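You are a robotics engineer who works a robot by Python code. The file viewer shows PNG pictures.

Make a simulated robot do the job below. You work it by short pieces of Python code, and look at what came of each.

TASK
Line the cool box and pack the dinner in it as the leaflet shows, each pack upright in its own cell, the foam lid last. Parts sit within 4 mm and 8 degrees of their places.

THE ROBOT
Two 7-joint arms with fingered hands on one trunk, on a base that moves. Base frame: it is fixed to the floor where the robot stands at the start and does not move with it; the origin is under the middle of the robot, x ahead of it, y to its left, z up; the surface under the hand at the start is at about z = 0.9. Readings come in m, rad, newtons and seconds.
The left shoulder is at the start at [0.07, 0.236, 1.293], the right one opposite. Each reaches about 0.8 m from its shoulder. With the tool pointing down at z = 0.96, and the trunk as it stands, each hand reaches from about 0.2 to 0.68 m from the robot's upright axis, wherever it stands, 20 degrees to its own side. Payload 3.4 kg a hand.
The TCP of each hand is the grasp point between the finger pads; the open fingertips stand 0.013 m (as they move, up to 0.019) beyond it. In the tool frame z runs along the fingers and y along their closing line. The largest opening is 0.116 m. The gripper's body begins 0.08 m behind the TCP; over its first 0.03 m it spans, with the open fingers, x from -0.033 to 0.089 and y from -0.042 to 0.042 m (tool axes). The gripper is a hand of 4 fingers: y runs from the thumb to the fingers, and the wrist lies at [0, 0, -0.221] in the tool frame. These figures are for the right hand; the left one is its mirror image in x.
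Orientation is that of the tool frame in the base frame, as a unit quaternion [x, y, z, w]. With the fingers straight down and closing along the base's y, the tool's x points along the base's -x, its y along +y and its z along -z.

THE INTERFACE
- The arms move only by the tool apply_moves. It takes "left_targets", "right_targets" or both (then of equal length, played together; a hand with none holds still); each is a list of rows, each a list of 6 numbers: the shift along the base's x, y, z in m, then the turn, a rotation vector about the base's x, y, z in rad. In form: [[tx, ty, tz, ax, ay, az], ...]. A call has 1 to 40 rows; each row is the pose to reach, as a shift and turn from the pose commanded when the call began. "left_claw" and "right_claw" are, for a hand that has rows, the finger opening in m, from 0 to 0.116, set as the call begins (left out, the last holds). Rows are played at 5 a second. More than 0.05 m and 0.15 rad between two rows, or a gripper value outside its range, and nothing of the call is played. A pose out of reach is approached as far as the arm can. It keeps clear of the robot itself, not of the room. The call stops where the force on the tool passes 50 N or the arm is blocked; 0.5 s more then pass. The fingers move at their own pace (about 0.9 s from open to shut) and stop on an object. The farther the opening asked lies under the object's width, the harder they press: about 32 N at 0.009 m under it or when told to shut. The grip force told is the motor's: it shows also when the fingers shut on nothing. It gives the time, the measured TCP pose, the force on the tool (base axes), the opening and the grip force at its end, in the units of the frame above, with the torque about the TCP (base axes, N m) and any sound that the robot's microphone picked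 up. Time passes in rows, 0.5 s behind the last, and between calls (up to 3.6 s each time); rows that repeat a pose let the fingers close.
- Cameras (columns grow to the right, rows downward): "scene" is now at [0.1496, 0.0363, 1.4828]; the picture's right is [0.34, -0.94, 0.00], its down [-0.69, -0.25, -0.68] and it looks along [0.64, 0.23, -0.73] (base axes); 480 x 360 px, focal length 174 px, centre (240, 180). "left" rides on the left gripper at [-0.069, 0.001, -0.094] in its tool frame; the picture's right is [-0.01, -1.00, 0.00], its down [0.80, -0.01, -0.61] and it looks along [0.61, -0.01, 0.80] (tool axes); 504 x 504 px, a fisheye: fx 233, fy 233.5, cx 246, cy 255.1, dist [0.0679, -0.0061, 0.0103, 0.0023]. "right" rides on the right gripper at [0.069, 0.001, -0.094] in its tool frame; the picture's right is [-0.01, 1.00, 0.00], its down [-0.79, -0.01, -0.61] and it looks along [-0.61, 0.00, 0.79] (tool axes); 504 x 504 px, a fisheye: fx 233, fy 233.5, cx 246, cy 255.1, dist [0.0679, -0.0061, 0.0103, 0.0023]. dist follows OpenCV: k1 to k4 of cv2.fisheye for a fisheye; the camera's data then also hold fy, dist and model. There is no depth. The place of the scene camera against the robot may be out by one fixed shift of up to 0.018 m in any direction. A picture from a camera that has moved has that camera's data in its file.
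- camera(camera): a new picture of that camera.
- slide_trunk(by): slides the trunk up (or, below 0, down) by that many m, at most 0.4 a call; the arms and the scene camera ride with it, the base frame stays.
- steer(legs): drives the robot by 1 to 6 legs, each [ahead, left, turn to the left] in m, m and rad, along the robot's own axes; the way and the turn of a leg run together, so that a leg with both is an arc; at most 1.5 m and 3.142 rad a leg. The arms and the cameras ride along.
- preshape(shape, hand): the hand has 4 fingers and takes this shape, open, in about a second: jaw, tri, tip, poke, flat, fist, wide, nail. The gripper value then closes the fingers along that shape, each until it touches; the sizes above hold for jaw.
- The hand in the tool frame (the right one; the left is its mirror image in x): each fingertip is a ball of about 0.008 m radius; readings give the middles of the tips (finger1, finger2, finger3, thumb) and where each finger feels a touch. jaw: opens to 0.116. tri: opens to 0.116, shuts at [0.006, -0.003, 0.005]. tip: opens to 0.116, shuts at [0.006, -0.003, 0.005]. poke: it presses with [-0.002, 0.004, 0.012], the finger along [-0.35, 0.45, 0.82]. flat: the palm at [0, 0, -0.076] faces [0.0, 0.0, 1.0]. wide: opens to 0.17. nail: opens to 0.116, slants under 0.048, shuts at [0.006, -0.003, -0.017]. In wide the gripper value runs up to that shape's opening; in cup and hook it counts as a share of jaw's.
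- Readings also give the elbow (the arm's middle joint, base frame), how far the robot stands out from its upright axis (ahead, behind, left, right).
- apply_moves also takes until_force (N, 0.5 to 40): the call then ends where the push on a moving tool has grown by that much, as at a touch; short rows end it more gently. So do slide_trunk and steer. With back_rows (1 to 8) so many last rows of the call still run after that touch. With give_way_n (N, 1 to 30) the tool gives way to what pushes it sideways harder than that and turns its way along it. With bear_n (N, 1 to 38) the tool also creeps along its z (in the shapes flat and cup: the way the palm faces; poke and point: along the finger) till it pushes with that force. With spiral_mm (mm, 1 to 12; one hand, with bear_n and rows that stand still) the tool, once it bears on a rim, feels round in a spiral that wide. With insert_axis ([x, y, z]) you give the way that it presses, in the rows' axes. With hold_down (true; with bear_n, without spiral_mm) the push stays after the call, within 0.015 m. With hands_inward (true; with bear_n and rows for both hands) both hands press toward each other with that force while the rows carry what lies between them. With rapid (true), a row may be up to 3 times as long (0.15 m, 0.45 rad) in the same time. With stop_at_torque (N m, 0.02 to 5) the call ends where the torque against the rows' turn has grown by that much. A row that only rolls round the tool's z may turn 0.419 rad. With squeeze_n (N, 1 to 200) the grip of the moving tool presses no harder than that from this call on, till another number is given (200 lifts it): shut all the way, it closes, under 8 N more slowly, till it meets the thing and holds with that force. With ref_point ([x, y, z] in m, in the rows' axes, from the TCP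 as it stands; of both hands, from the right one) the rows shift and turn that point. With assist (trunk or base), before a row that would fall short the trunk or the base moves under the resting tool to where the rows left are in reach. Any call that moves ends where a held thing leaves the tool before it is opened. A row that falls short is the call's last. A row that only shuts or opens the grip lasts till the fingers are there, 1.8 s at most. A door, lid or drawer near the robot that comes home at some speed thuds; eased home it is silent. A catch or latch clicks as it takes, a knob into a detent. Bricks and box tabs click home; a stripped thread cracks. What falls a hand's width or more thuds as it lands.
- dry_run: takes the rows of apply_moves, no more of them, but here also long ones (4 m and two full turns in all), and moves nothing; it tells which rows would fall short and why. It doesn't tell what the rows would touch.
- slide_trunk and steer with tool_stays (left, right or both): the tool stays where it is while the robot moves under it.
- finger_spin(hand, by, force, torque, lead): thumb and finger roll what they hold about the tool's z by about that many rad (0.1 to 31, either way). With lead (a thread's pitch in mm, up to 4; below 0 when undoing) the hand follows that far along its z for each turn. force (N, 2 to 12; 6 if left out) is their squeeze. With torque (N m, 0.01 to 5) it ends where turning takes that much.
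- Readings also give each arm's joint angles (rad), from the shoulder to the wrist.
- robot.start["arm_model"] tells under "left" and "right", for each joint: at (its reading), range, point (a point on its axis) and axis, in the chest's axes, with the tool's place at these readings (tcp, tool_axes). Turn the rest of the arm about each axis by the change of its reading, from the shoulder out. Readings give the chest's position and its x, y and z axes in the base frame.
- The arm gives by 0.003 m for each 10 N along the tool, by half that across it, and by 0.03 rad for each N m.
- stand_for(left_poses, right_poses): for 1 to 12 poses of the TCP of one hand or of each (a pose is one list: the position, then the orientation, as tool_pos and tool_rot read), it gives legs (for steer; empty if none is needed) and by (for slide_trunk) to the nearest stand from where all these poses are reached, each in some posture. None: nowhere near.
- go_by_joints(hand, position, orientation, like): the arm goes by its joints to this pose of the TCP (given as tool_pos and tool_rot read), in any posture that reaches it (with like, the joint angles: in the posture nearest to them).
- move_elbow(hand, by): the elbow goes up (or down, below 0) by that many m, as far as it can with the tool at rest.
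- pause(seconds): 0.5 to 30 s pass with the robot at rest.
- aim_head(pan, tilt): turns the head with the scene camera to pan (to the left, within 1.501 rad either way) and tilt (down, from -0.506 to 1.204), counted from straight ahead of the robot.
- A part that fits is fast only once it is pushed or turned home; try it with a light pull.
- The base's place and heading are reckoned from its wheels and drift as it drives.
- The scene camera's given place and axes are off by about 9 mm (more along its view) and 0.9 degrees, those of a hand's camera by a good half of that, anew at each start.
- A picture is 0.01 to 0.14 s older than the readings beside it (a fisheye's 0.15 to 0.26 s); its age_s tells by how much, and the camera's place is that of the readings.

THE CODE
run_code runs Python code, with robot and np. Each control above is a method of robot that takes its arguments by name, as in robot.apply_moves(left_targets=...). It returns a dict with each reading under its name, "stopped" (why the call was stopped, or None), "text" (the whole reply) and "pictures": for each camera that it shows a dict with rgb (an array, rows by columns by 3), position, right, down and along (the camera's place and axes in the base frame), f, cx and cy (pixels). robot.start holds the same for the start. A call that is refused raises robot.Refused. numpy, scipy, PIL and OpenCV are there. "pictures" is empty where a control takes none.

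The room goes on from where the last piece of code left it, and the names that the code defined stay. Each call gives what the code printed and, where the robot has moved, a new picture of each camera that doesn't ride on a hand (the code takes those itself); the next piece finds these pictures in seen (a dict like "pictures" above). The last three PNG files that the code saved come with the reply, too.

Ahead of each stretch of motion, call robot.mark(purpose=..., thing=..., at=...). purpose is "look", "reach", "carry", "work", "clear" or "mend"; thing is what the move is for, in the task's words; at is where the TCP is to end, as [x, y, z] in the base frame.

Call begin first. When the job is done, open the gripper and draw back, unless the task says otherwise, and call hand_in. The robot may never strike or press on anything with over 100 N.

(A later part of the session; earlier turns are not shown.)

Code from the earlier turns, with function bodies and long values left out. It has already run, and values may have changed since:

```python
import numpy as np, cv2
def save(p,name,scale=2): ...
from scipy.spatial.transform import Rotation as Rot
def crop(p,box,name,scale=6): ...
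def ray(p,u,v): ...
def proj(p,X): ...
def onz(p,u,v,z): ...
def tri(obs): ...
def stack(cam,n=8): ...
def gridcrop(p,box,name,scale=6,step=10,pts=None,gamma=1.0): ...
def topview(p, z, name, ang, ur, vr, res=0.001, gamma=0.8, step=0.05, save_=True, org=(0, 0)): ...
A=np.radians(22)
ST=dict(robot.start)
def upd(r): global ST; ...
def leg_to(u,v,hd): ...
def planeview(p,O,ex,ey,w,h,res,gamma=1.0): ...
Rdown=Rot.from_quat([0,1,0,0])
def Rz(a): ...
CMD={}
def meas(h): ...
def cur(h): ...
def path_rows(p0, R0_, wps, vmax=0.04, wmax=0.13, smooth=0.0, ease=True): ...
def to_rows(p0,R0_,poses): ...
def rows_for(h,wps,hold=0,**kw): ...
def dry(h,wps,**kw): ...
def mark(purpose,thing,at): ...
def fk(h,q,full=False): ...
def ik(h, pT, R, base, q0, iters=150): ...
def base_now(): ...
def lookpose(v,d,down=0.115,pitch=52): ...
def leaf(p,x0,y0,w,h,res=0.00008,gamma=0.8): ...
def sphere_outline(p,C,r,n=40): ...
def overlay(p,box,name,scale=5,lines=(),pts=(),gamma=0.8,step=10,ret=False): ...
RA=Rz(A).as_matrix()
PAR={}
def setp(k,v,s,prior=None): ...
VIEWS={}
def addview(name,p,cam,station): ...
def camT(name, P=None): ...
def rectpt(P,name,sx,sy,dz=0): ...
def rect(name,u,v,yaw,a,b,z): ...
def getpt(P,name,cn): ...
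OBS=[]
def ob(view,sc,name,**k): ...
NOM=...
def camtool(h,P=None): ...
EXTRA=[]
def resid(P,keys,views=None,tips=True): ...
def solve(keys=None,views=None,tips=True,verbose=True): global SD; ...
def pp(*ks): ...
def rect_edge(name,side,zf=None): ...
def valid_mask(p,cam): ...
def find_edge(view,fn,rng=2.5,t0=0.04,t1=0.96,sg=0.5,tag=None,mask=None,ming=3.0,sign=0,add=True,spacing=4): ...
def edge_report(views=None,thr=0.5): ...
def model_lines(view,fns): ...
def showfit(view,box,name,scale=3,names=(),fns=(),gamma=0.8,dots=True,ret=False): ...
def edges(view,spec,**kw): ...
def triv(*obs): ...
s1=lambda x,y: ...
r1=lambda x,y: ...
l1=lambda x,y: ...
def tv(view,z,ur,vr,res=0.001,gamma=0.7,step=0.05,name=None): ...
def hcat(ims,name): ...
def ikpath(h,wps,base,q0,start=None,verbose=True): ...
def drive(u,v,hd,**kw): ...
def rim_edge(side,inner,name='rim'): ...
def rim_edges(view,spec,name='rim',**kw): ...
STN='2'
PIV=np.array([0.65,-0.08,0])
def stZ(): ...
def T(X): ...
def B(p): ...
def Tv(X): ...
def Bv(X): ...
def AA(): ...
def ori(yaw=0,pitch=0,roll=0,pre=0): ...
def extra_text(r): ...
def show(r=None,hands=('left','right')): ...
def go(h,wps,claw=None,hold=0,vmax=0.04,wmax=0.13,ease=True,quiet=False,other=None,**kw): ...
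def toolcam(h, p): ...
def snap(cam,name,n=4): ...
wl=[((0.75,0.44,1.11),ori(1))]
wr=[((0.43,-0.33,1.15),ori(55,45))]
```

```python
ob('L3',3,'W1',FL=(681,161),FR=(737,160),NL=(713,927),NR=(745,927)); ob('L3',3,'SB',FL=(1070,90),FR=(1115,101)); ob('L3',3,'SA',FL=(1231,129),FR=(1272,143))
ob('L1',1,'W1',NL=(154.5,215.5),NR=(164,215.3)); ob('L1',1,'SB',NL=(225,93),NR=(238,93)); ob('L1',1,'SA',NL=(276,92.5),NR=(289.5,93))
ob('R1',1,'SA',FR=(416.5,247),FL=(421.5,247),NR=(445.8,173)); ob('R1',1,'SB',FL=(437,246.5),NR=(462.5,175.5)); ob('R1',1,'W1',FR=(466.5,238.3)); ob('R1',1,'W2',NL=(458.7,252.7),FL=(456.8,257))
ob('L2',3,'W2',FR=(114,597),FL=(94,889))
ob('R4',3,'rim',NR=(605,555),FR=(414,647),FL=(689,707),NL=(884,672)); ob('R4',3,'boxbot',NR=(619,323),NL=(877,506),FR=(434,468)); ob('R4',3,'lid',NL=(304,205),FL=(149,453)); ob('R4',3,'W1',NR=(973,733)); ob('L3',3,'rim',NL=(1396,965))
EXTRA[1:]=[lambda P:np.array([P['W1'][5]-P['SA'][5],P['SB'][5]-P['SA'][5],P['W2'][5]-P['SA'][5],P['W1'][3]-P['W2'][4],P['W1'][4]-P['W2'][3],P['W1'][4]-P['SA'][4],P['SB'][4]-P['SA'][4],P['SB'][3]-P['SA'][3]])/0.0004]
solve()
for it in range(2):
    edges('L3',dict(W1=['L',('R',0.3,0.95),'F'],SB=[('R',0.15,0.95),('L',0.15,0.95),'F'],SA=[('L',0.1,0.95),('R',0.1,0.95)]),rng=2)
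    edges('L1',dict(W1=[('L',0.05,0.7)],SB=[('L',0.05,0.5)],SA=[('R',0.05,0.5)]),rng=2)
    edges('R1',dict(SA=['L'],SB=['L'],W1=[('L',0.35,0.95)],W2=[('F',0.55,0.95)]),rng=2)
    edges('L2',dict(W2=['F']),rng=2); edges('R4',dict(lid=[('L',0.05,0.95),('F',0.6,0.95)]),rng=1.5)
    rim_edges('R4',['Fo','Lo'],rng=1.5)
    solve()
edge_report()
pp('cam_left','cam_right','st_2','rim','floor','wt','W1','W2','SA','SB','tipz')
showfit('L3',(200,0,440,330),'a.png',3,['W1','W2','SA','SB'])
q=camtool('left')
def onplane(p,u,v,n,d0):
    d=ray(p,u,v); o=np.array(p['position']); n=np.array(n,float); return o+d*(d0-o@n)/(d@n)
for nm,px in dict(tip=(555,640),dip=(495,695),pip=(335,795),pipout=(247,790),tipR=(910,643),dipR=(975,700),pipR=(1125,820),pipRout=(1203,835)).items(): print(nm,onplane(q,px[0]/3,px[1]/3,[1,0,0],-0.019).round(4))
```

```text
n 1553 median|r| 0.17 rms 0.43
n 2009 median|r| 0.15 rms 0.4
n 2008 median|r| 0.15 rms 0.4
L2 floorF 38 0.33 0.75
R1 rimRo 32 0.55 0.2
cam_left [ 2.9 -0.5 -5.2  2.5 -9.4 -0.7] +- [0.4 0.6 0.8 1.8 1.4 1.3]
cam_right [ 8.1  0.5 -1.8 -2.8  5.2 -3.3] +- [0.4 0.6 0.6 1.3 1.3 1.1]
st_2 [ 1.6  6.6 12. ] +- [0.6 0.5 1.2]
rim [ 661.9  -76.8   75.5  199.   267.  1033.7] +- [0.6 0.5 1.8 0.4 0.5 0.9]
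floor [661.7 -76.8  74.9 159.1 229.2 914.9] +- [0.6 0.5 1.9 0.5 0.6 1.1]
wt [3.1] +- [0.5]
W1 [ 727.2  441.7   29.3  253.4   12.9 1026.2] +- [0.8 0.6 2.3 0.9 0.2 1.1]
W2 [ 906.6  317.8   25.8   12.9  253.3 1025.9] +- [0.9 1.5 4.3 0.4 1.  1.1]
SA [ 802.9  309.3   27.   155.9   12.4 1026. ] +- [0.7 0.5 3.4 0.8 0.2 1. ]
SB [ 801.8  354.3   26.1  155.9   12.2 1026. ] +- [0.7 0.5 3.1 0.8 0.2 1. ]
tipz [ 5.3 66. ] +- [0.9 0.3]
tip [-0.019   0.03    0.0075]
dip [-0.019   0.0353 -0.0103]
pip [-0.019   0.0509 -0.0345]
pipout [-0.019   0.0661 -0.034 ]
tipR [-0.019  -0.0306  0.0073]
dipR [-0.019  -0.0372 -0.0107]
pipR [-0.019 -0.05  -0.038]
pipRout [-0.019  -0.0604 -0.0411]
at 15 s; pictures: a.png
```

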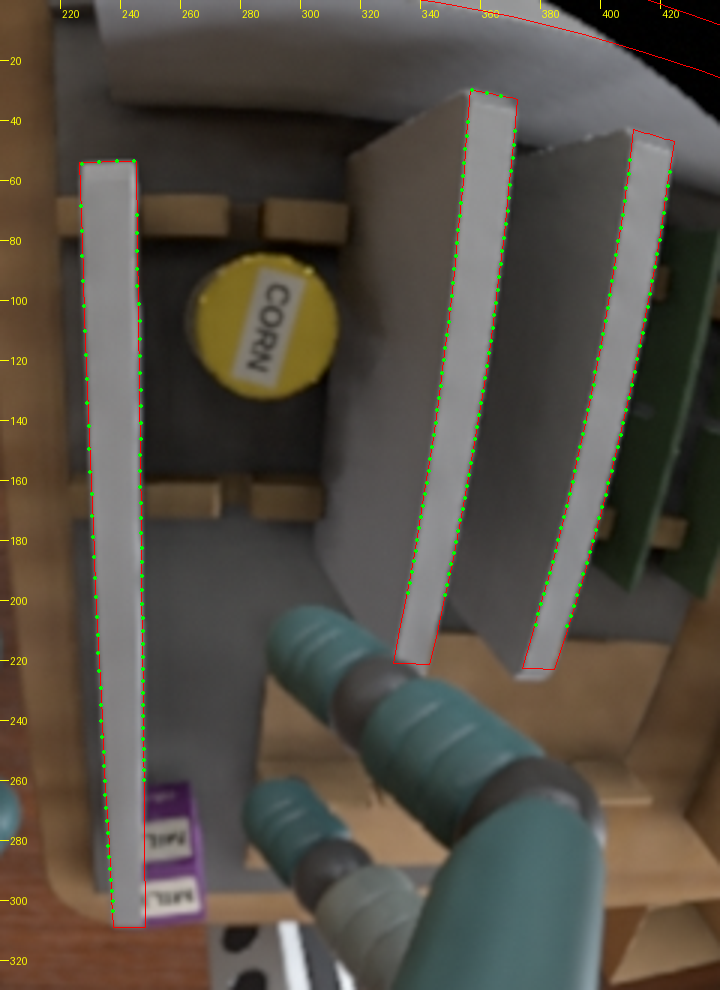

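```python
def sync(h):
    p=robot.camera(camera=h)['pictures'][h]; CMD[h]=toolcam(h,p); return T(CMD[h][0])
def here(h): return T(cur(h)[0]),cur(h)[1]
def grip(h,claw,n=3,**kw): 
    p,R=here(h); return go(h,[(p,R)],claw=claw,hold=n-1,**kw)
def tips(h):
    p,R=cur(h); return np.array([T(p+R.apply(f)) for f in ST[h+'_fingertips']]).round(4)
sync('left')
w=PAR['W1']; g=np.array([w[0],w[1],1.0245]); Rg=ori(np.degrees(w[2]))
mark('reach','long foam wall',g)
go('left',[(g+[0,0,0.03],Rg),(g,Rg,0.02)],claw=0.034)
print(sync('left'),g)
grip('left',0.0,squeeze_n=10)
print(ST['left_fingertips']); print([l for l in ST['text'].split('\n') if 'touch' in l or 'feel' in l])
L4=snap('left','L4')
showfit('L4',(100,0,400,400),'a.png',3,['W1','SB'])
```

```text
left err mm [ 1.7  1.  -1.6] deg [0.04 0.23 0.19]
t 16.1 stopped: None
left T [0.7289 0.4427 1.0229] F [ 0.4 -0.6 -0.6] M [ 0.01 -0.01  0.04] open 0.0331 grip 0.0 q [ 1.28  2.31 -1.63  1.79 -1.43  1.26 -1.21]
base [0.1463 0.1547] hd -50.31 chest z 1.2899
[0.72843921 0.44382089 1.02145164] [0.72719949 0.44171091 1.0245    ]
left err mm [ 0.4 -1.1  1.1] deg [0.18 0.02 0.21]
t 18.1 stopped: None
left T [0.7288 0.4427 1.0226] F [0.4 0.7 0.5] M [ 0.02 -0.03  0.  ] open 0.0088 grip 10.0 q [ 1.28  2.31 -1.63  1.79 -1.43  1.25 -1.21]
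base [0.1463 0.1547] hd -50.31 chest z 1.2899
[[-0.0189, 0.0107, 0.0042], [0.0193, 0.0117, 0.0036], [0.0192, -0.0109, 0.0049], [-0.0195, -0.0118, 0.004]]
['left_touch: [[-0.0188, 0.0064, 0.0039], [0.0197, 0.006, 0.004], [0.0192, -0.0059, 0.0052], [-0.0191, -0.0067, 0.0038]]']
L4 tool by cam [0.7283 0.4439 1.0212] vs cmd mm [-0.1  0.1 -0.3] deg [0.02 0.   0.01]
at 18 s; pictures: scene, a.png
```

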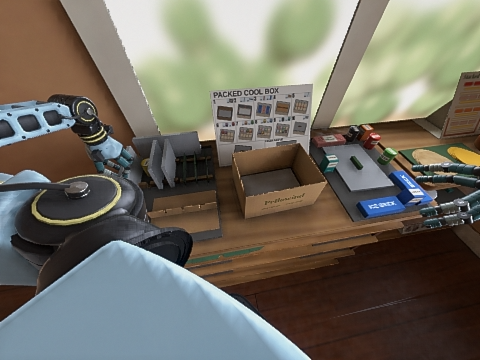

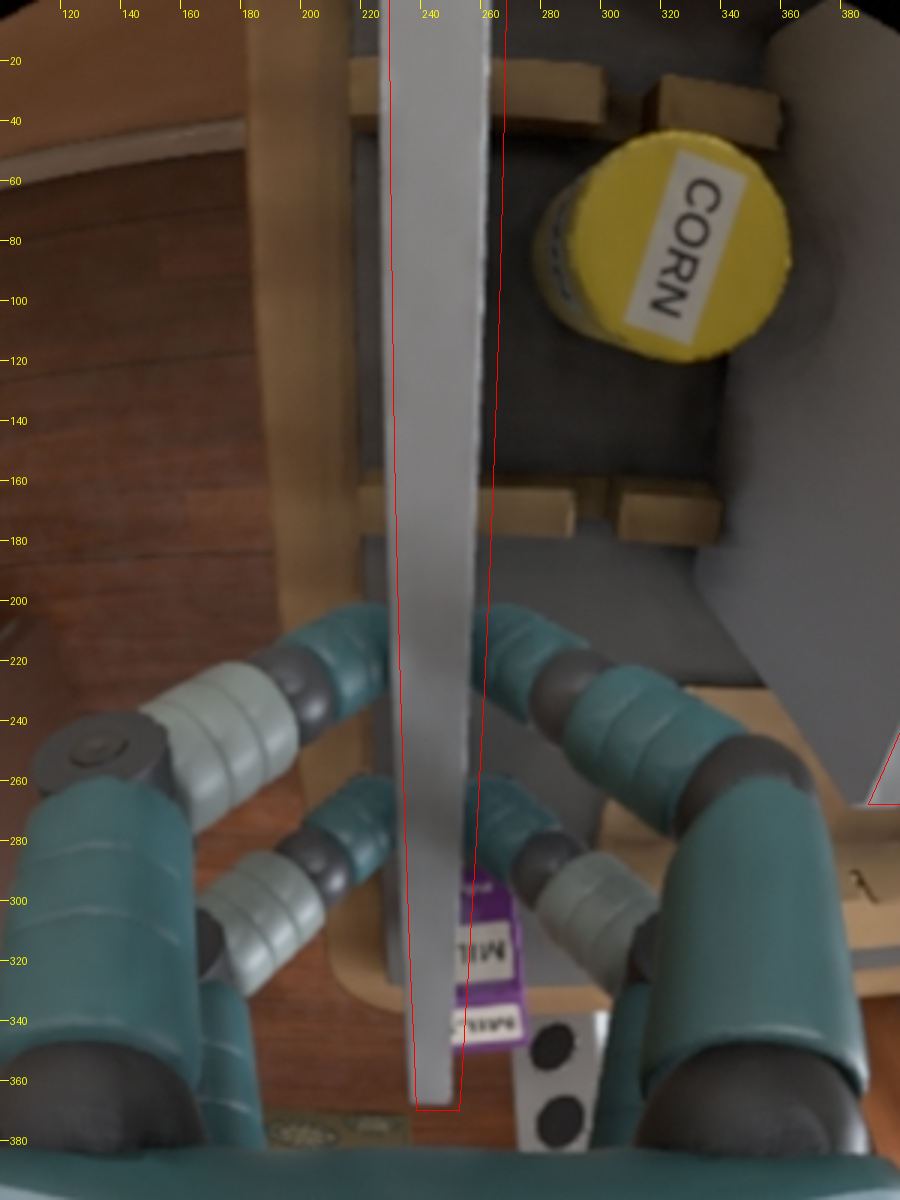

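```python
def bx(a,b,z,name='rim'):
    u,v,yaw=PAR[name][:3]; c,s=np.cos(yaw),np.sin(yaw); return np.array([u+c*a-s*b,v+s*a+c*b,z])
def inbox(p,name='rim'):
    u,v,yaw=PAR[name][:3]; c,s=np.cos(yaw),np.sin(yaw); d=np.asarray(p)[...,:2]-[u,v]
    return np.stack([c*d[...,0]+s*d[...,1],-s*d[...,0]+c*d[...,1],np.asarray(p)[...,2]],-1)
def byaw(): return np.degrees(PAR['rim'][2])
setp('W1b',PAR['W1']+[0,0.002,0,0,0,-0.001],0.05)
EXTRA.append(lambda P:(P['W1b']-P['W1'])[[0,3,4,5]]/np.array([0.0003,0.0002,0.0001,0.0003]))
for it in range(2):
    edges('L4',dict(W1b=[('L',0.03,0.25),'N'])); 
    for tg,s,a,b in [('a','L',0.62,0.8),('b','R',0.62,0.8),('c','R',0.02,0.25)]: find_edge('L4',rect_edge('W1b',s),t0=a,t1=b,tag=tg,rng=3)
    solve()
pp('W1','W1b','rim','floor','cam_left')
print('grasp offset along',PAR['W1b'][0]-here('left')[0][0],'top above tcp',PAR['W1b'][5]-here('left')[0][2])
p,R=here('left'); pre=bx(-0.080,0,1.162)
mark('carry','long foam wall',bx(-0.088,0,1.045))
go('left',[(p+[0,0,0.03],R,0.02),(p+[0,0,0.125],R),(p+[-0.01,-0.03,0.145],R),(pre,ori(90+byaw()))])
L5=snap('left','L5');R5=snap('right','R5')
showfit('L5',(0,0,504,400),'a.png',3,['rim','floor'])
showfit('R5',(100,80,380,380),'b.png',4,['rim'])
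```

```text
n 2084 median|r| 0.15 rms 0.41
n 2085 median|r| 0.15 rms 0.41
W1 [ 727.2  441.9   28.8  253.6   12.6 1025.9] +- [0.8 0.6 2.3 0.9 0.1 1. ]
W1b [ 727.3  443.6   25.9  253.6   12.4 1024.3] +- [0.8 0.7 2.2 0.9 0.1 1.1]
rim [ 661.9  -76.9   75.4  199.   267.  1033.7] +- [0.6 0.5 1.8 0.4 0.5 0.9]
floor [661.7 -76.9  74.9 159.1 229.2 914.9] +- [0.6 0.5 1.9 0.5 0.6 1.1]
cam_left [ 2.8 -0.6 -5.3  2.2 -9.1 -0.4] +- [0.4 0.6 0.8 1.8 1.4 1.3]
grasp offset along -0.0011701753875031917 top above tcp 0.0028800084553564087
left err mm [-1.2 -2.9  2.5] deg [ 0.3  -0.21  0.26]
t 22.6 stopped: None
left T [ 0.581  -0.0858  1.1645] F [0.2 0.2 1.2] M [-0.02 -0.03  0.01] open 0.0089 grip 10.1 q [ 1.53  0.79 -1.25  1.82 -1.53  1.87  1.98]
base [0.1462 0.1547] hd -50.31 chest z 1.2981
L5 tool by cam [ 0.582  -0.0857  1.165 ] vs cmd mm [-0.1 -2.8  3. ] deg [ 0.36 -0.24  0.28]
R5 tool by cam [ 0.4293 -0.3329  1.1491] vs cmd mm [-0.5 -2.1 -0.9] deg [-0.02  0.12 -0.05]
at 23 s; pictures: scene, a.png, b.png
```

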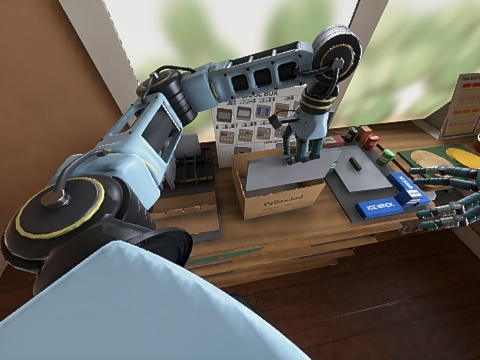

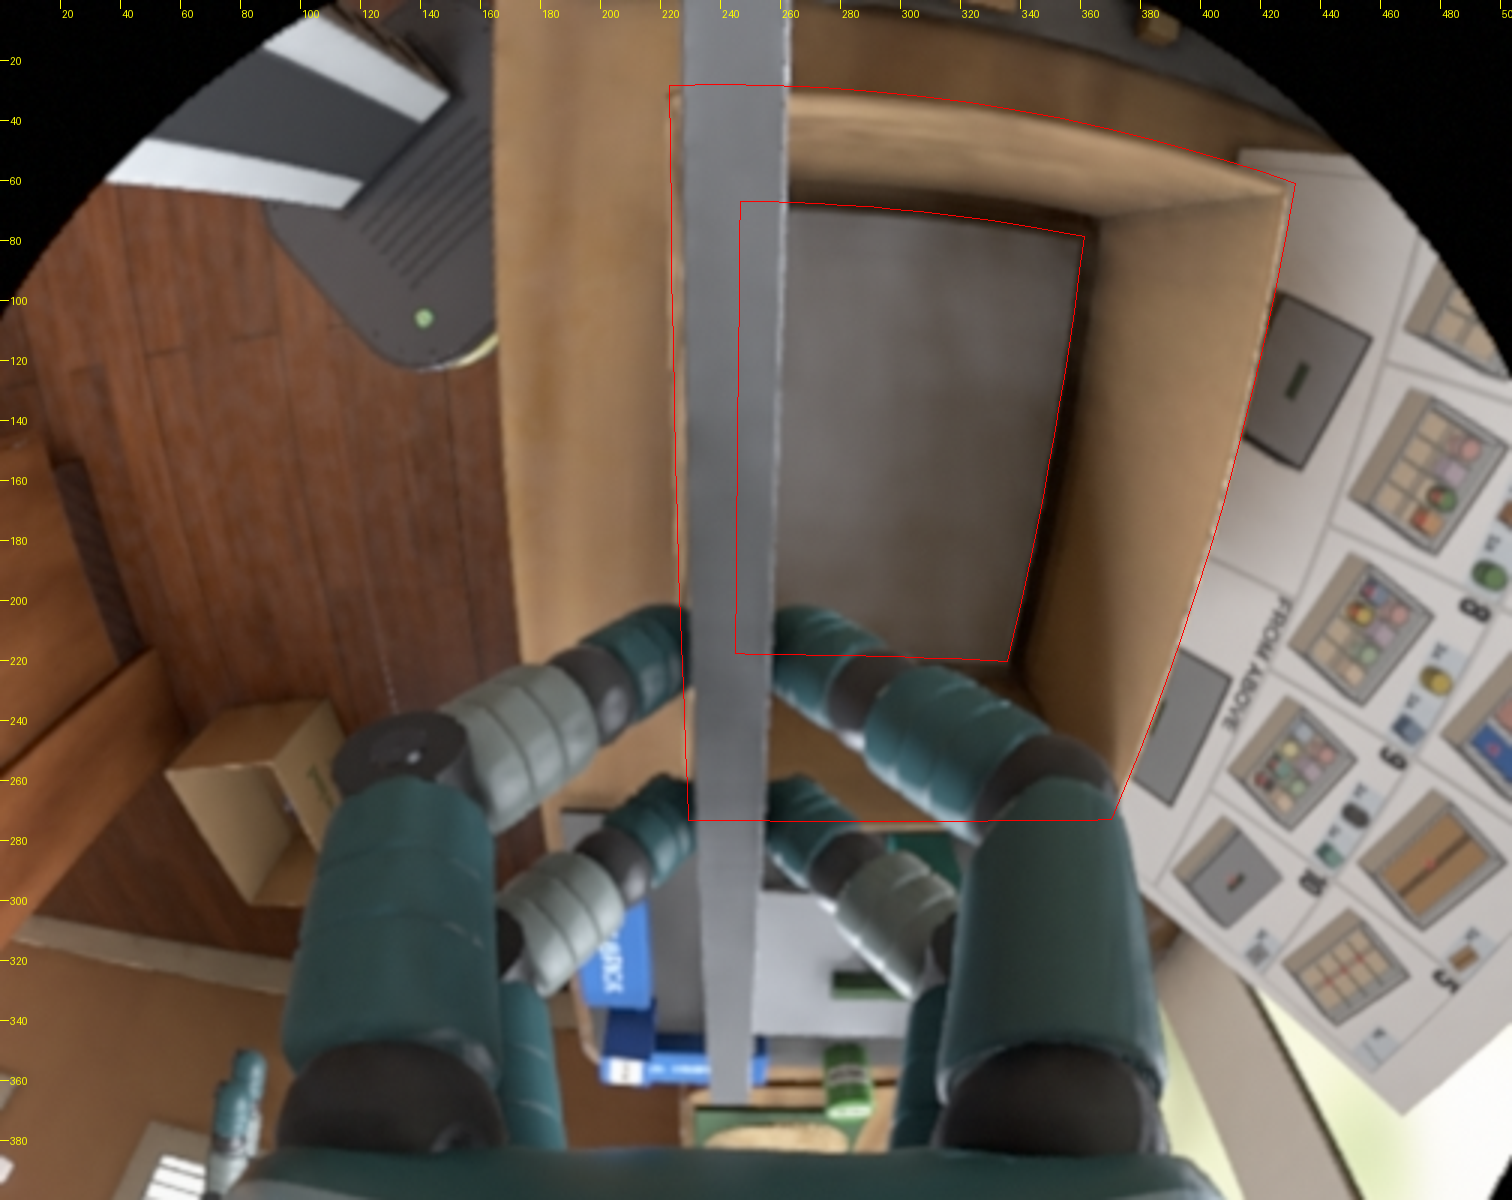

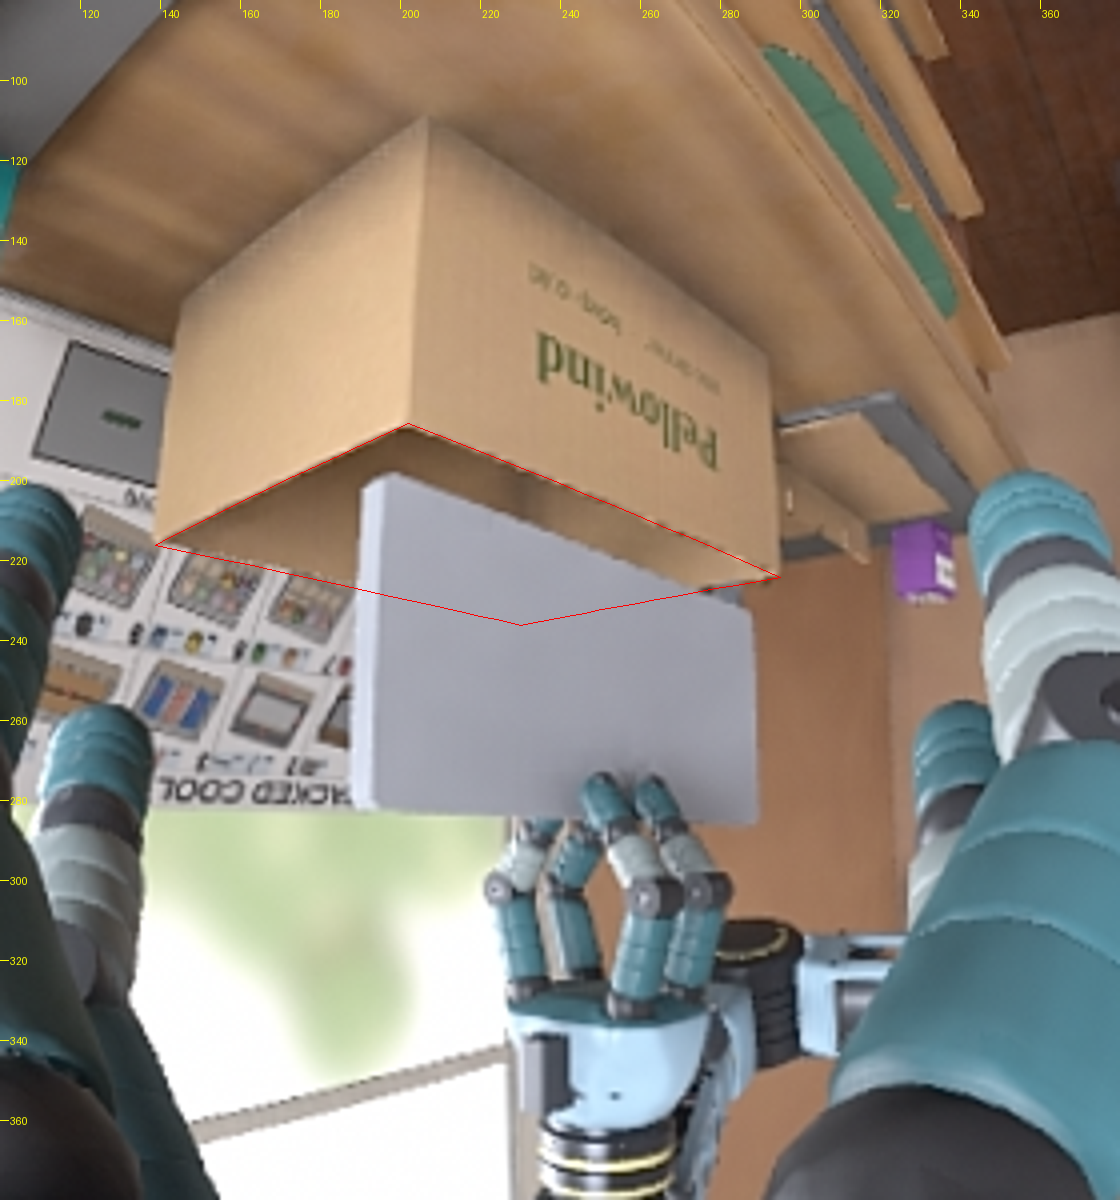

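```python
old=L5
L5=snap('left','L5');R5=snap('right','R5')
print('img diff',np.abs(old['rgb']-L5['rgb']).mean())
for it in range(2):
    edges('L5',dict(floor=[('L',0.2,0.95),'F']),rng=3.5); rim_edges('L5',[('Lo',0.25,0.9),('Fo',0.3,0.9),('No',0.6,0.95)],rng=3)
    solve()
edge_report(['L5']); pp('cam_left','rim','v_L5','W1b')
# held slab model: centre of top edge, yaw, roll, pitch; dims from PAR['dimL']
def slabpt(P,name,dim,x,y,z):
    s=P[name]; L,t,H=P[dim]; R=Rz(s[3])*Rot.from_rotvec([s[4],s[5],0])
    return s[:3]+R.apply(np.stack(np.broadcast_arrays(np.asarray(x)*L/2,np.asarray(y)*t/2,-np.asarray(z)*H),-1))
def slab_edge(name,dim,a,b):
    a=np.array(a,float);b=np.array(b,float)
    return lambda P,t: slabpt(P,name,dim,*(a[None]+(b-a)[None]*t[:,None]).T)
def slab_all(name,dim):
    c=[(x,y,z) for x in(-1,1) for y in(-1,1) for z in (0,1)]
    return [slab_edge(name,dim,a,b) for a in c for b in c if a<b and sum(i!=j for i,j in zip(a,b))==1]
setp('dimL',[0.2536,0.012,0.118],[0.0005,0.0002,0.003])
tp,R=toolcam('left',L5); tp=T(tp)
setp('H',[tp[0],tp[1]-0.0012,tp[2]+0.003,np.radians(90+byaw()),0,0],[0.003]*3+[0.02]*3)
showfit('R5',(170,170,310,300),'b.png',8,[],slab_all('H','dimL')+[rim_edge(s,0) for s in 'NFLR'])
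showfit('L5',(200,0,450,380),'a.png',3,['floor','rim'],slab_all('H','dimL'))
```

```text
L5 tool by cam [ 0.582  -0.0857  1.165 ] vs cmd mm [-0.1 -2.8  3. ] deg [ 0.36 -0.24  0.28]
R5 tool by cam [ 0.4293 -0.3329  1.1491] vs cmd mm [-0.5 -2.1 -0.9] deg [-0.02  0.12 -0.05]
img diff 4.063213428375465
n 2211 median|r| 0.16 rms 0.42
n 2213 median|r| 0.16 rms 0.42
L5 rimNo 20 0.31 0.78
cam_left [ 3.1 -0.6 -5.3  5.  -9.2  1.1] +- [0.4 0.6 0.7 1.5 1.3 1.2]
rim [ 662.2  -77.4   75.5  199.2  267.  1033.8] +- [0.5 0.5 1.8 0.4 0.5 0.8]
v_L5 [ 0.2 -0.4 -0.1  1.2 -0.3  0.3] +- [0.4 0.4 0.3 0.9 0.9 0.9]
W1b [ 728.   443.8   24.8  253.9   12.4 1023.8] +- [0.8 0.7 2.2 0.9 0.1 1.1]
at 23 s; pictures: b.png, a.png
```

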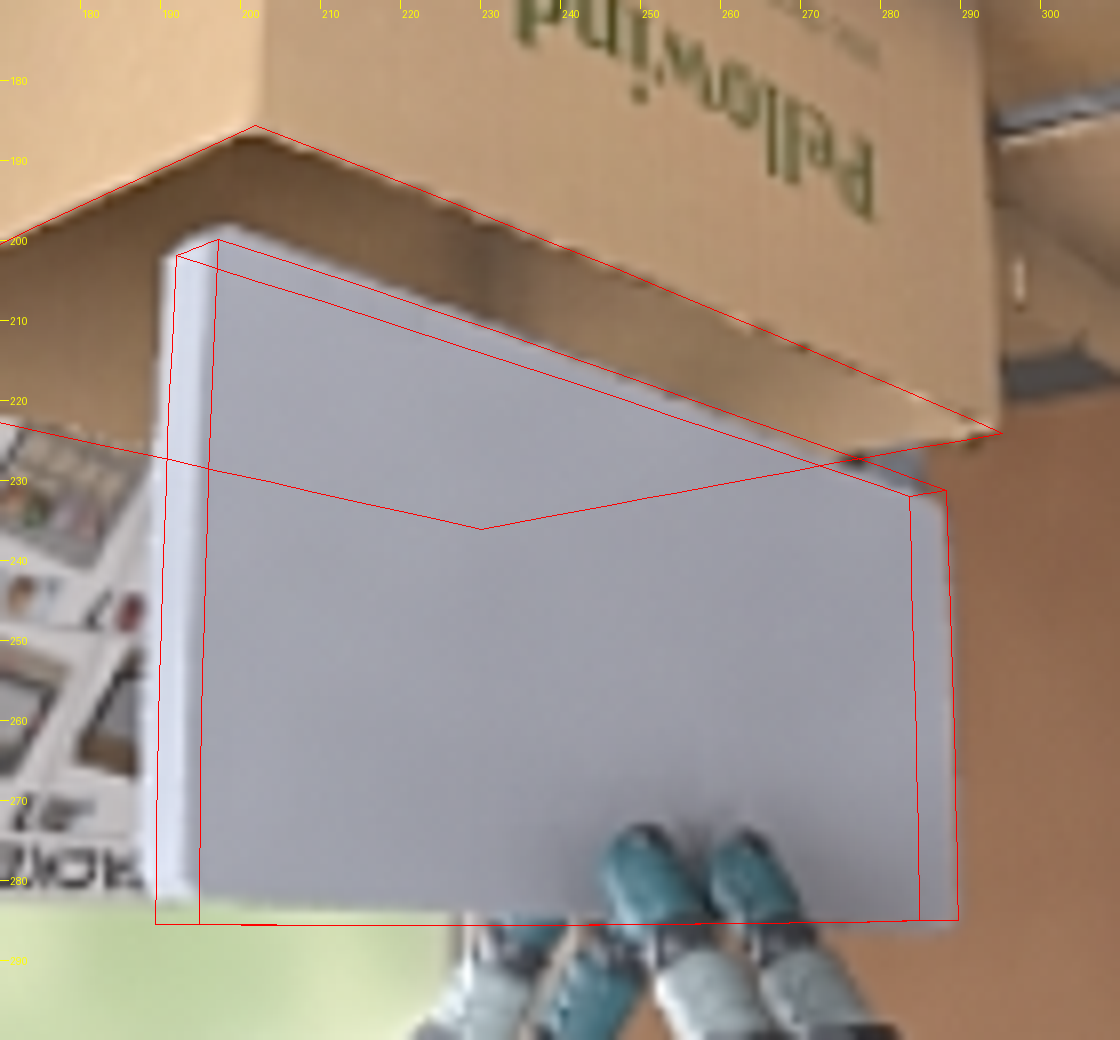

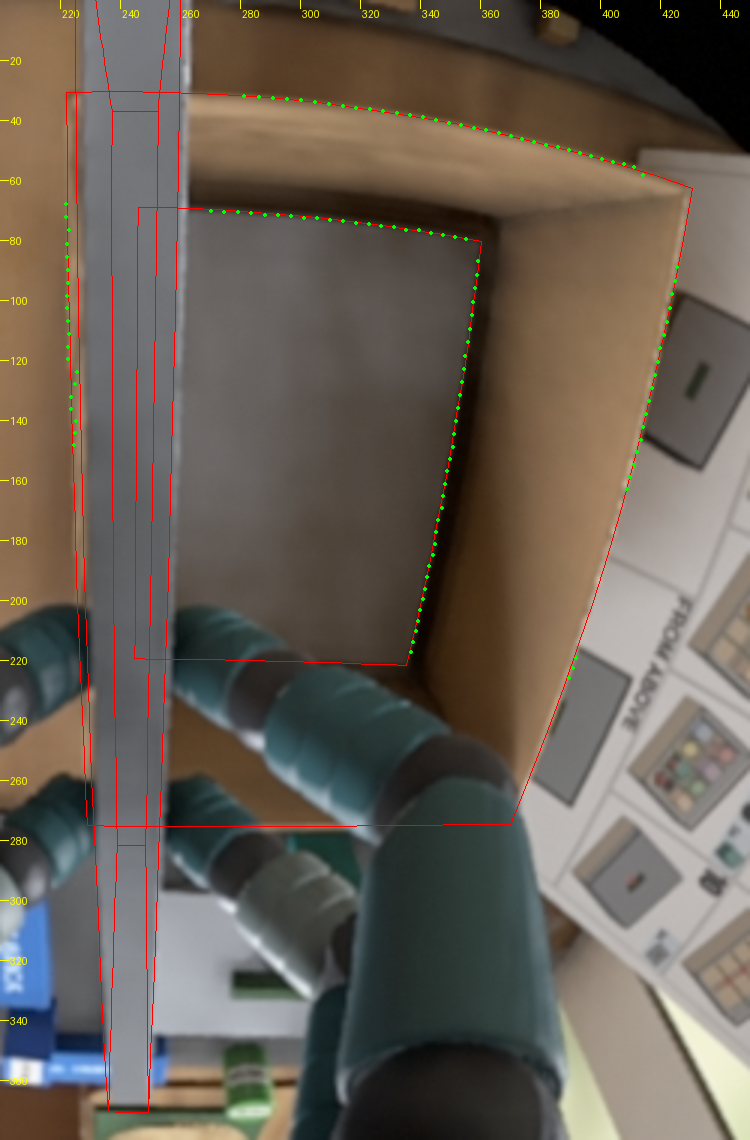

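```python
g1=cv2.cvtColor(old['rgb'].astype(np.float32),cv2.COLOR_RGB2GRAY)[20:200,270:480]; g2=cv2.cvtColor(L5['rgb'].astype(np.float32),cv2.COLOR_RGB2GRAY)[20:200,270:480]
print('shift',cv2.phaseCorrelate(g1,g2),g1.mean(),g2.mean())
def sl_edges(view,name,dim,spec,**kw):
    for i,s in enumerate(spec):
        k=dict(kw)
        if len(s)>2: k.update(t0=s[2],t1=s[3])
        find_edge(view,slab_edge(name,dim,s[0],s[1]),tag=name+str(i),**k)
# slab axes at yaw ~94: x=+v (left), y=-u (front)
for it in range(3):
    sl_edges('R5','H','dimL',[((-1,1,1),(1,1,1)),((-1,-1,0),(-1,-1,1)),((1,1,0),(1,1,1)),((-1,1,0),(1,1,0),0.03,0.25),((-1,1,0),(1,1,0),0.8,0.97)],rng=3.5 if it==0 else 2)
    sl_edges('L5','H','dimL',[((-1,1,0),(1,1,0),0.03,0.25),((-1,-1,0),(1,-1,0),0.03,0.25),((-1,-1,0),(1,-1,0),0.62,0.8),((-1,1,0),(1,1,0),0.62,0.8),((-1,1,0),(-1,-1,0),0.2,0.8)],rng=3.5 if it==0 else 2)
    rim_edges('R5',[('Fo',0.03,0.2),('Ri',0.1,0.9),('Ni',0.1,0.6)],rng=1.5)
    solve()
edge_report(['L5','R5']); pp('cam_left','cam_right','rim','wt','H','dimL')
def slab_report(name,dim):
    for nm,(x,z) in {'top -x':(-1,0),'top +x':(1,0),'bot -x':(-1,1),'bot +x':(1,1)}.items(): print(nm,(1000*inbox(slabpt(PAR,name,dim,x,0,z))).round(1))
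    print('inner half',(PAR['rim'][3:5]/2-PAR['wt'][0])*1000,'floor half',PAR['floor'][3:5]*500)
slab_report('H','dimL')
```

```text
shift ((0.003229066269454961, 0.004695485153789036), 1.0036019720658353) 80.32249 76.04996
n 2350 median|r| 0.17 rms 0.43
n 2364 median|r| 0.16 rms 0.42
n 2362 median|r| 0.16 rms 0.42
L5 rimNo 20 0.38 0.79
cam_left [ 2.9 -1.  -4.6  4.6 -8.5  0.3] +- [0.4 0.6 0.7 1.5 1.3 1.2]
cam_right [ 8.2  0.  -0.8 -3.1  3.8 -4.3] +- [0.4 0.6 0.6 1.2 1.1 1. ]
rim [ 662.3  -77.5   76.3  199.5  267.3 1032.7] +- [0.5 0.4 1.7 0.4 0.5 0.7]
wt [3.] +- [0.5]
H [ 583.3  -88.9 1167.5 1646.9  -11.2  -27.6] +- [0.6 0.9 0.8 2.2 8.7 3. ]
dimL [254.   12.3 117.3] +- [0.5 0.1 0.7]
top -x [ -79.7 -132.3 1164. ]
top +x [ -79.6  121.6 1171. ]
bot -x [ -78.4 -129.1 1046.8]
bot +x [ -78.3  124.8 1053.8]
inner half [ 96.71736169 130.60355949] floor half [ 79.52516131 114.46009127]
at 23 s; pictures: none, as the robot has not moved
```

```python
def worldR(R): return Rz(-AA())*R     # base-frame rotation -> table frame
def baseR(R): return Rz(AA())*R
def slabR(s): return Rz(s[3])*Rot.from_rotvec([s[4],s[5],0])
def set_inhand(h,view,pos,Robj):
    global INH
    tp,R=toolcam(h,VIEWS[view]['p']); Rw=worldR(R)
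    INH=(Rw.inv().apply(np.asarray(pos)-T(tp)),Rw.inv()*Robj); print('in hand',(INH[0]*1000).round(1))
def tool_for(pos,Robj):
    Rw=Robj*INH[1].inv(); return np.asarray(pos)-Rw.apply(INH[0]),baseR(Rw)
def obj_now(h):
    p,R=cur(h); Rw=worldR(R); return T(p)+Rw.apply(INH[0]),Rw*INH[1]
s=PAR['H'].copy(); s[4]=-0.004
set_inhand('left','L5',s[:3],slabR(s))
Ro=Rz(np.radians(90+byaw()))
sync('left')
r=go('left',[tool_for(bx(-0.082,0,1.160),Ro)+(0.01,),tool_for(bx(-0.083,0,1.135),Ro)+(0.01,),tool_for(bx(-0.0865,0,1.068),Ro)+(0.02,)],until_force=3)
L6=snap('left','L6');R6=snap('right','R6'); sync('left')
po,Rob=obj_now('left'); print('obj',inbox(po).round(4),np.degrees((Ro.inv()*Rob).as_rotvec()).round(2))
rv=(Ro.inv()*Rob).as_rotvec(); setp('H2',list(po)+[np.radians(90+byaw())+rv[2],rv[0],rv[1]],[0.002]*3+[0.01]*3)
showfit('R6',(170,170,310,300),'b.png',7,[],slab_all('H2','dimL')+[rim_edge(s,0) for s in 'NFLR'])
showfit('L6',(150,0,450,380),'a.png',3,['floor'],slab_all('H2','dimL')+[rim_edge(s,i) for s in 'NR' for i in (0,1)])
```

```text
in hand [ 3.8 -0.5 -2.5]
left err mm [-1.6  0.8  1.4] deg [-0.23  0.19 -0.04]
t 27.7 stopped: None
left T [ 0.5737 -0.0796  1.0668] F [-0.4 -0.7 -0.4] M [-0.    0.02  0.  ] open 0.0089 grip 10.2 q [ 1.37  0.88 -1.39  1.93 -1.69  1.62  1.99]
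base [0.1467 0.1553] hd -50.31 chest z 1.3039
L6 tool by cam [ 0.5736 -0.0793  1.0661] vs cmd mm [-1.7  1.1  0.7] deg [-0.18  0.17 -0.13]
R6 tool by cam [ 0.43   -0.3324  1.1493] vs cmd mm [-0.3 -2.2 -0.7] deg [ 0.03  0.11 -0.06]
obj [-0.0881  0.0012  1.0687] [ 0.18  0.16 -0.13]
at 28 s; pictures: scene, b.png, a.png
```

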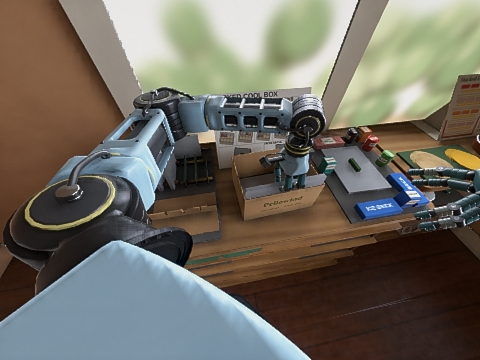

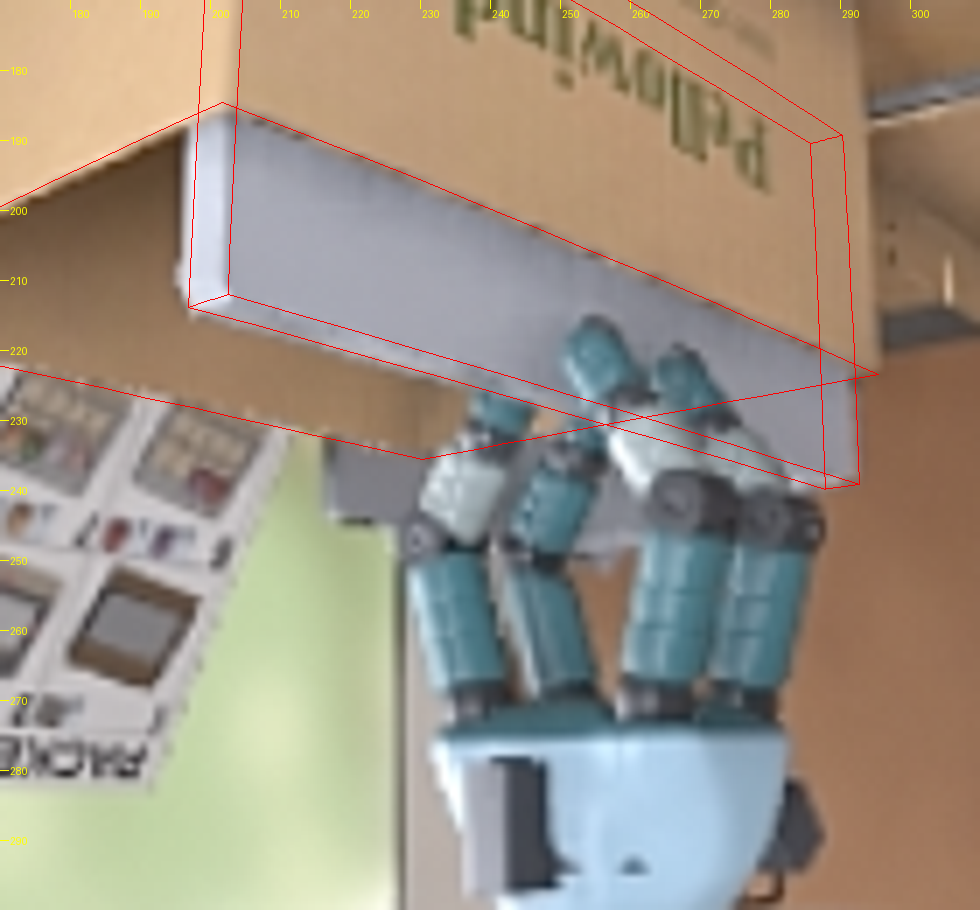

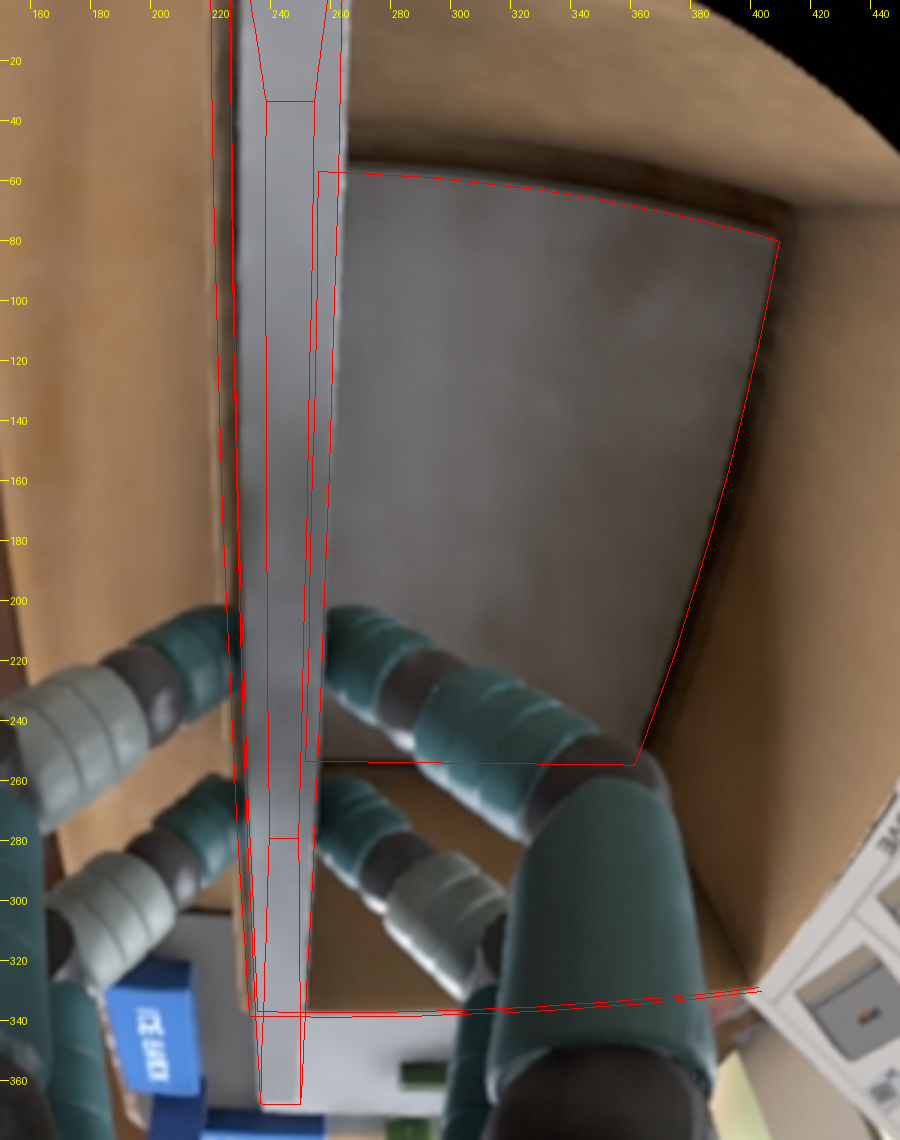

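```python
for it in range(2):
    sl_edges('R6','H2','dimL',[((-1,-1,0),(-1,-1,1),0.02,0.25),((1,1,0),(1,1,1),0.03,0.25),((-1,-1,0),(1,-1,0),0.03,0.25)],rng=2.5)
    sl_edges('L6','H2','dimL',[((-1,1,0),(1,1,0),0.03,0.25),((-1,-1,0),(1,-1,0),0.03,0.25),((-1,-1,0),(1,-1,0),0.62,0.8),((-1,1,0),(1,1,0),0.62,0.8),((-1,1,0),(-1,-1,0),0.2,0.8)],rng=2.5)
    edges('L6',dict(floor=[('L',0.2,0.95),('F',0.15,0.95),('R',0.1,0.3)]),rng=2.5); rim_edges('L6',[('No',0.62,0.85),('Ro',0.2,0.45)],rng=2,ming=1.5)
    rim_edges('R6',[('Fo',0.03,0.7),('Ri',0.2,0.9),('Ni',0.1,0.6)],rng=1.5)
    solve()
edge_report(['L6','R6']); pp('rim','wt','H2'); slab_report('H2','dimL')
print(ST['left_fingertips'],ST['left_touch'])
showfit('L6',(200,0,290,200),'a.png',6,['floor'],slab_all('H2','dimL')+[rim_edge(s,i) for s in 'NR' for i in (0,1)],dots=False)
overlay(L6,(200,0,290,200),'b.png',6)
```

```text
n 2586 median|r| 0.17 rms 0.44
n 2590 median|r| 0.17 rms 0.43
L6 H21 6 1.12 0.25
L6 rimNo 28 -0.55 1.09
rim [ 662.3  -77.4   75.7  199.6  267.5 1032.1] +- [0.5 0.4 1.6 0.4 0.5 0.7]
wt [3.1] +- [0.4]
H2 [ 574.6  -86.  1069.7 1638.2    0.3   11.3] +- [0.5 0.8 0.8 2.  9.5 5.4]
top -x [ -89.1 -129.1 1071.2]
top +x [ -87.   125.1 1068.3]
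bot -x [ -89.2 -130.4  953.7]
bot +x [-87.1 123.8 950.8]
inner half [ 96.70841321 130.68015487] floor half [ 79.70531712 114.84561887]
[[-0.0189, 0.0107, 0.0042], [0.0193, 0.0111, 0.0037], [0.0191, -0.0108, 0.0039], [-0.0185, -0.0124, 0.0042]] [[-0.0193, 0.005, 0.0039], [0.0185, 0.0058, 0.0039], [0.0193, -0.0061, 0.0036], [-0.019, -0.0076, 0.0038]]
at 28 s; pictures: a.png, b.png
```

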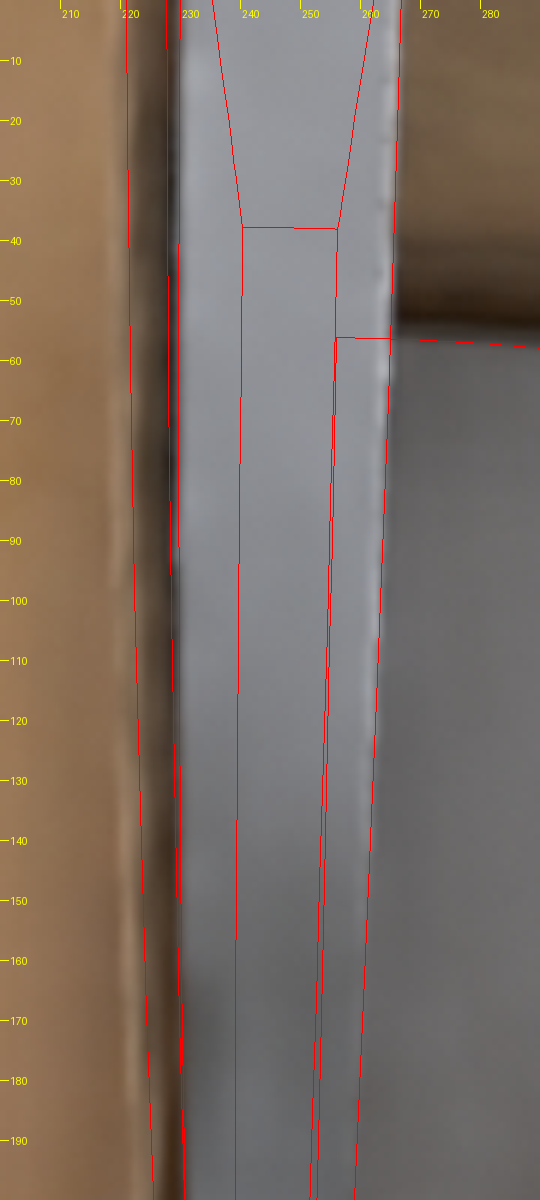

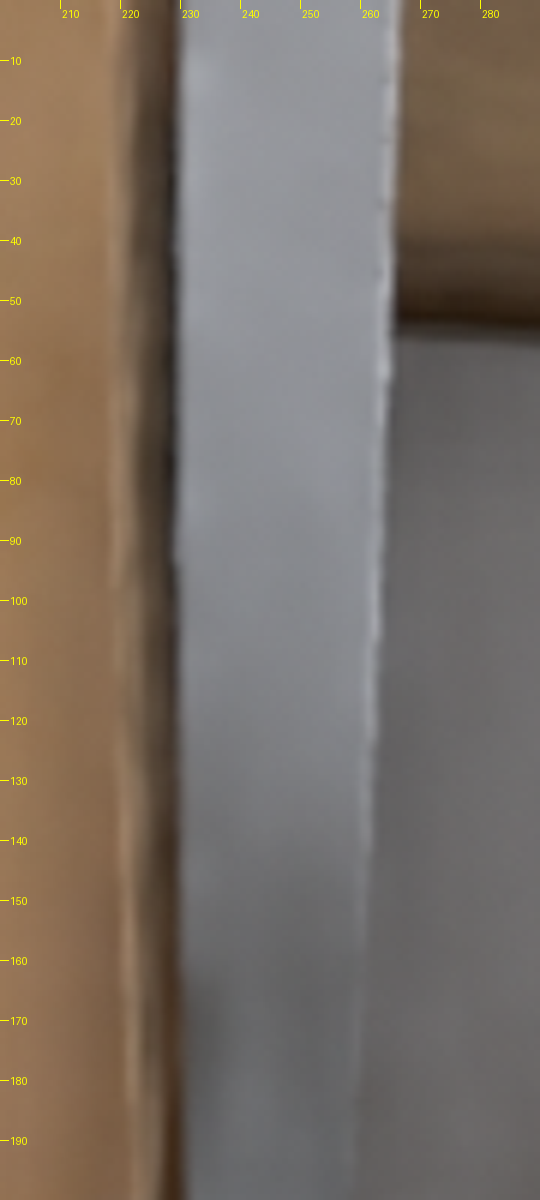

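```python
s=PAR['H2'].copy(); s[5]=0.005
set_inhand('left','L6',s[:3],slabR(s))
Ro=Rz(np.radians(90+byaw()))*Rot.from_rotvec([0.010,0,0])
tgt=tool_for(bx(-0.089,-0.0005,1.049),Ro); print(tgt[0])
r=go('left',[tgt+(0.007,)],until_force=3)
print(sync('left'),inbox(obj_now('left')[0]).round(4)); print(ST['left_fingertips'])
L7=snap('left','L7'); R7=snap('right','R7')
hcat([overlay(L7,(170,0,330,380),None,3,ret=True),overlay(R7,(180,160,310,290),None,7,ret=True)],'a.png')
```

```text
in hand [ 6.8 -0.5 -3.5]
[ 0.57241502 -0.07795411  1.04541527]
left err mm [ 1.4 -0.6  4.5] deg [-0.13 -0.    0.13]
["stopped in row 4 (left hand): the force on the tool changed by as much as was asked; the commanded pose now lies on the row's line, as far along as the tool got"]
t 29.4 stopped: stopped in row 4 (left hand): the force on the tool changed by as much as was asked; the commanded pose now lies on the row's line, as far along as the tool got
left T [ 0.5739 -0.0786  1.0499] F [-0.3 -0.6 -0.4] M [ 0.01  0.02 -0.02] open 0.009 grip 10.0 q [ 1.34  0.88 -1.4   1.92 -1.71  1.59  1.99]
base [0.1467 0.1552] hd -50.3 chest z 1.3038
[ 0.57516263 -0.07749727  1.04881382] [-0.0862 -0.0002  1.0524]
[[-0.0189, 0.0107, 0.0042], [0.0193, 0.0111, 0.0037], [0.0191, -0.0108, 0.0039], [-0.0185, -0.0124, 0.0042]]
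L7 tool by cam [ 0.5752 -0.0775  1.0488] vs cmd mm [0. 0. 0.] deg [0. 0. 0.]
R7 tool by cam [ 0.4301 -0.3326  1.1492] vs cmd mm [-0.3 -2.3 -0.8] deg [ 0.04  0.11 -0.06]
at 29 s; pictures: scene, a.png
```

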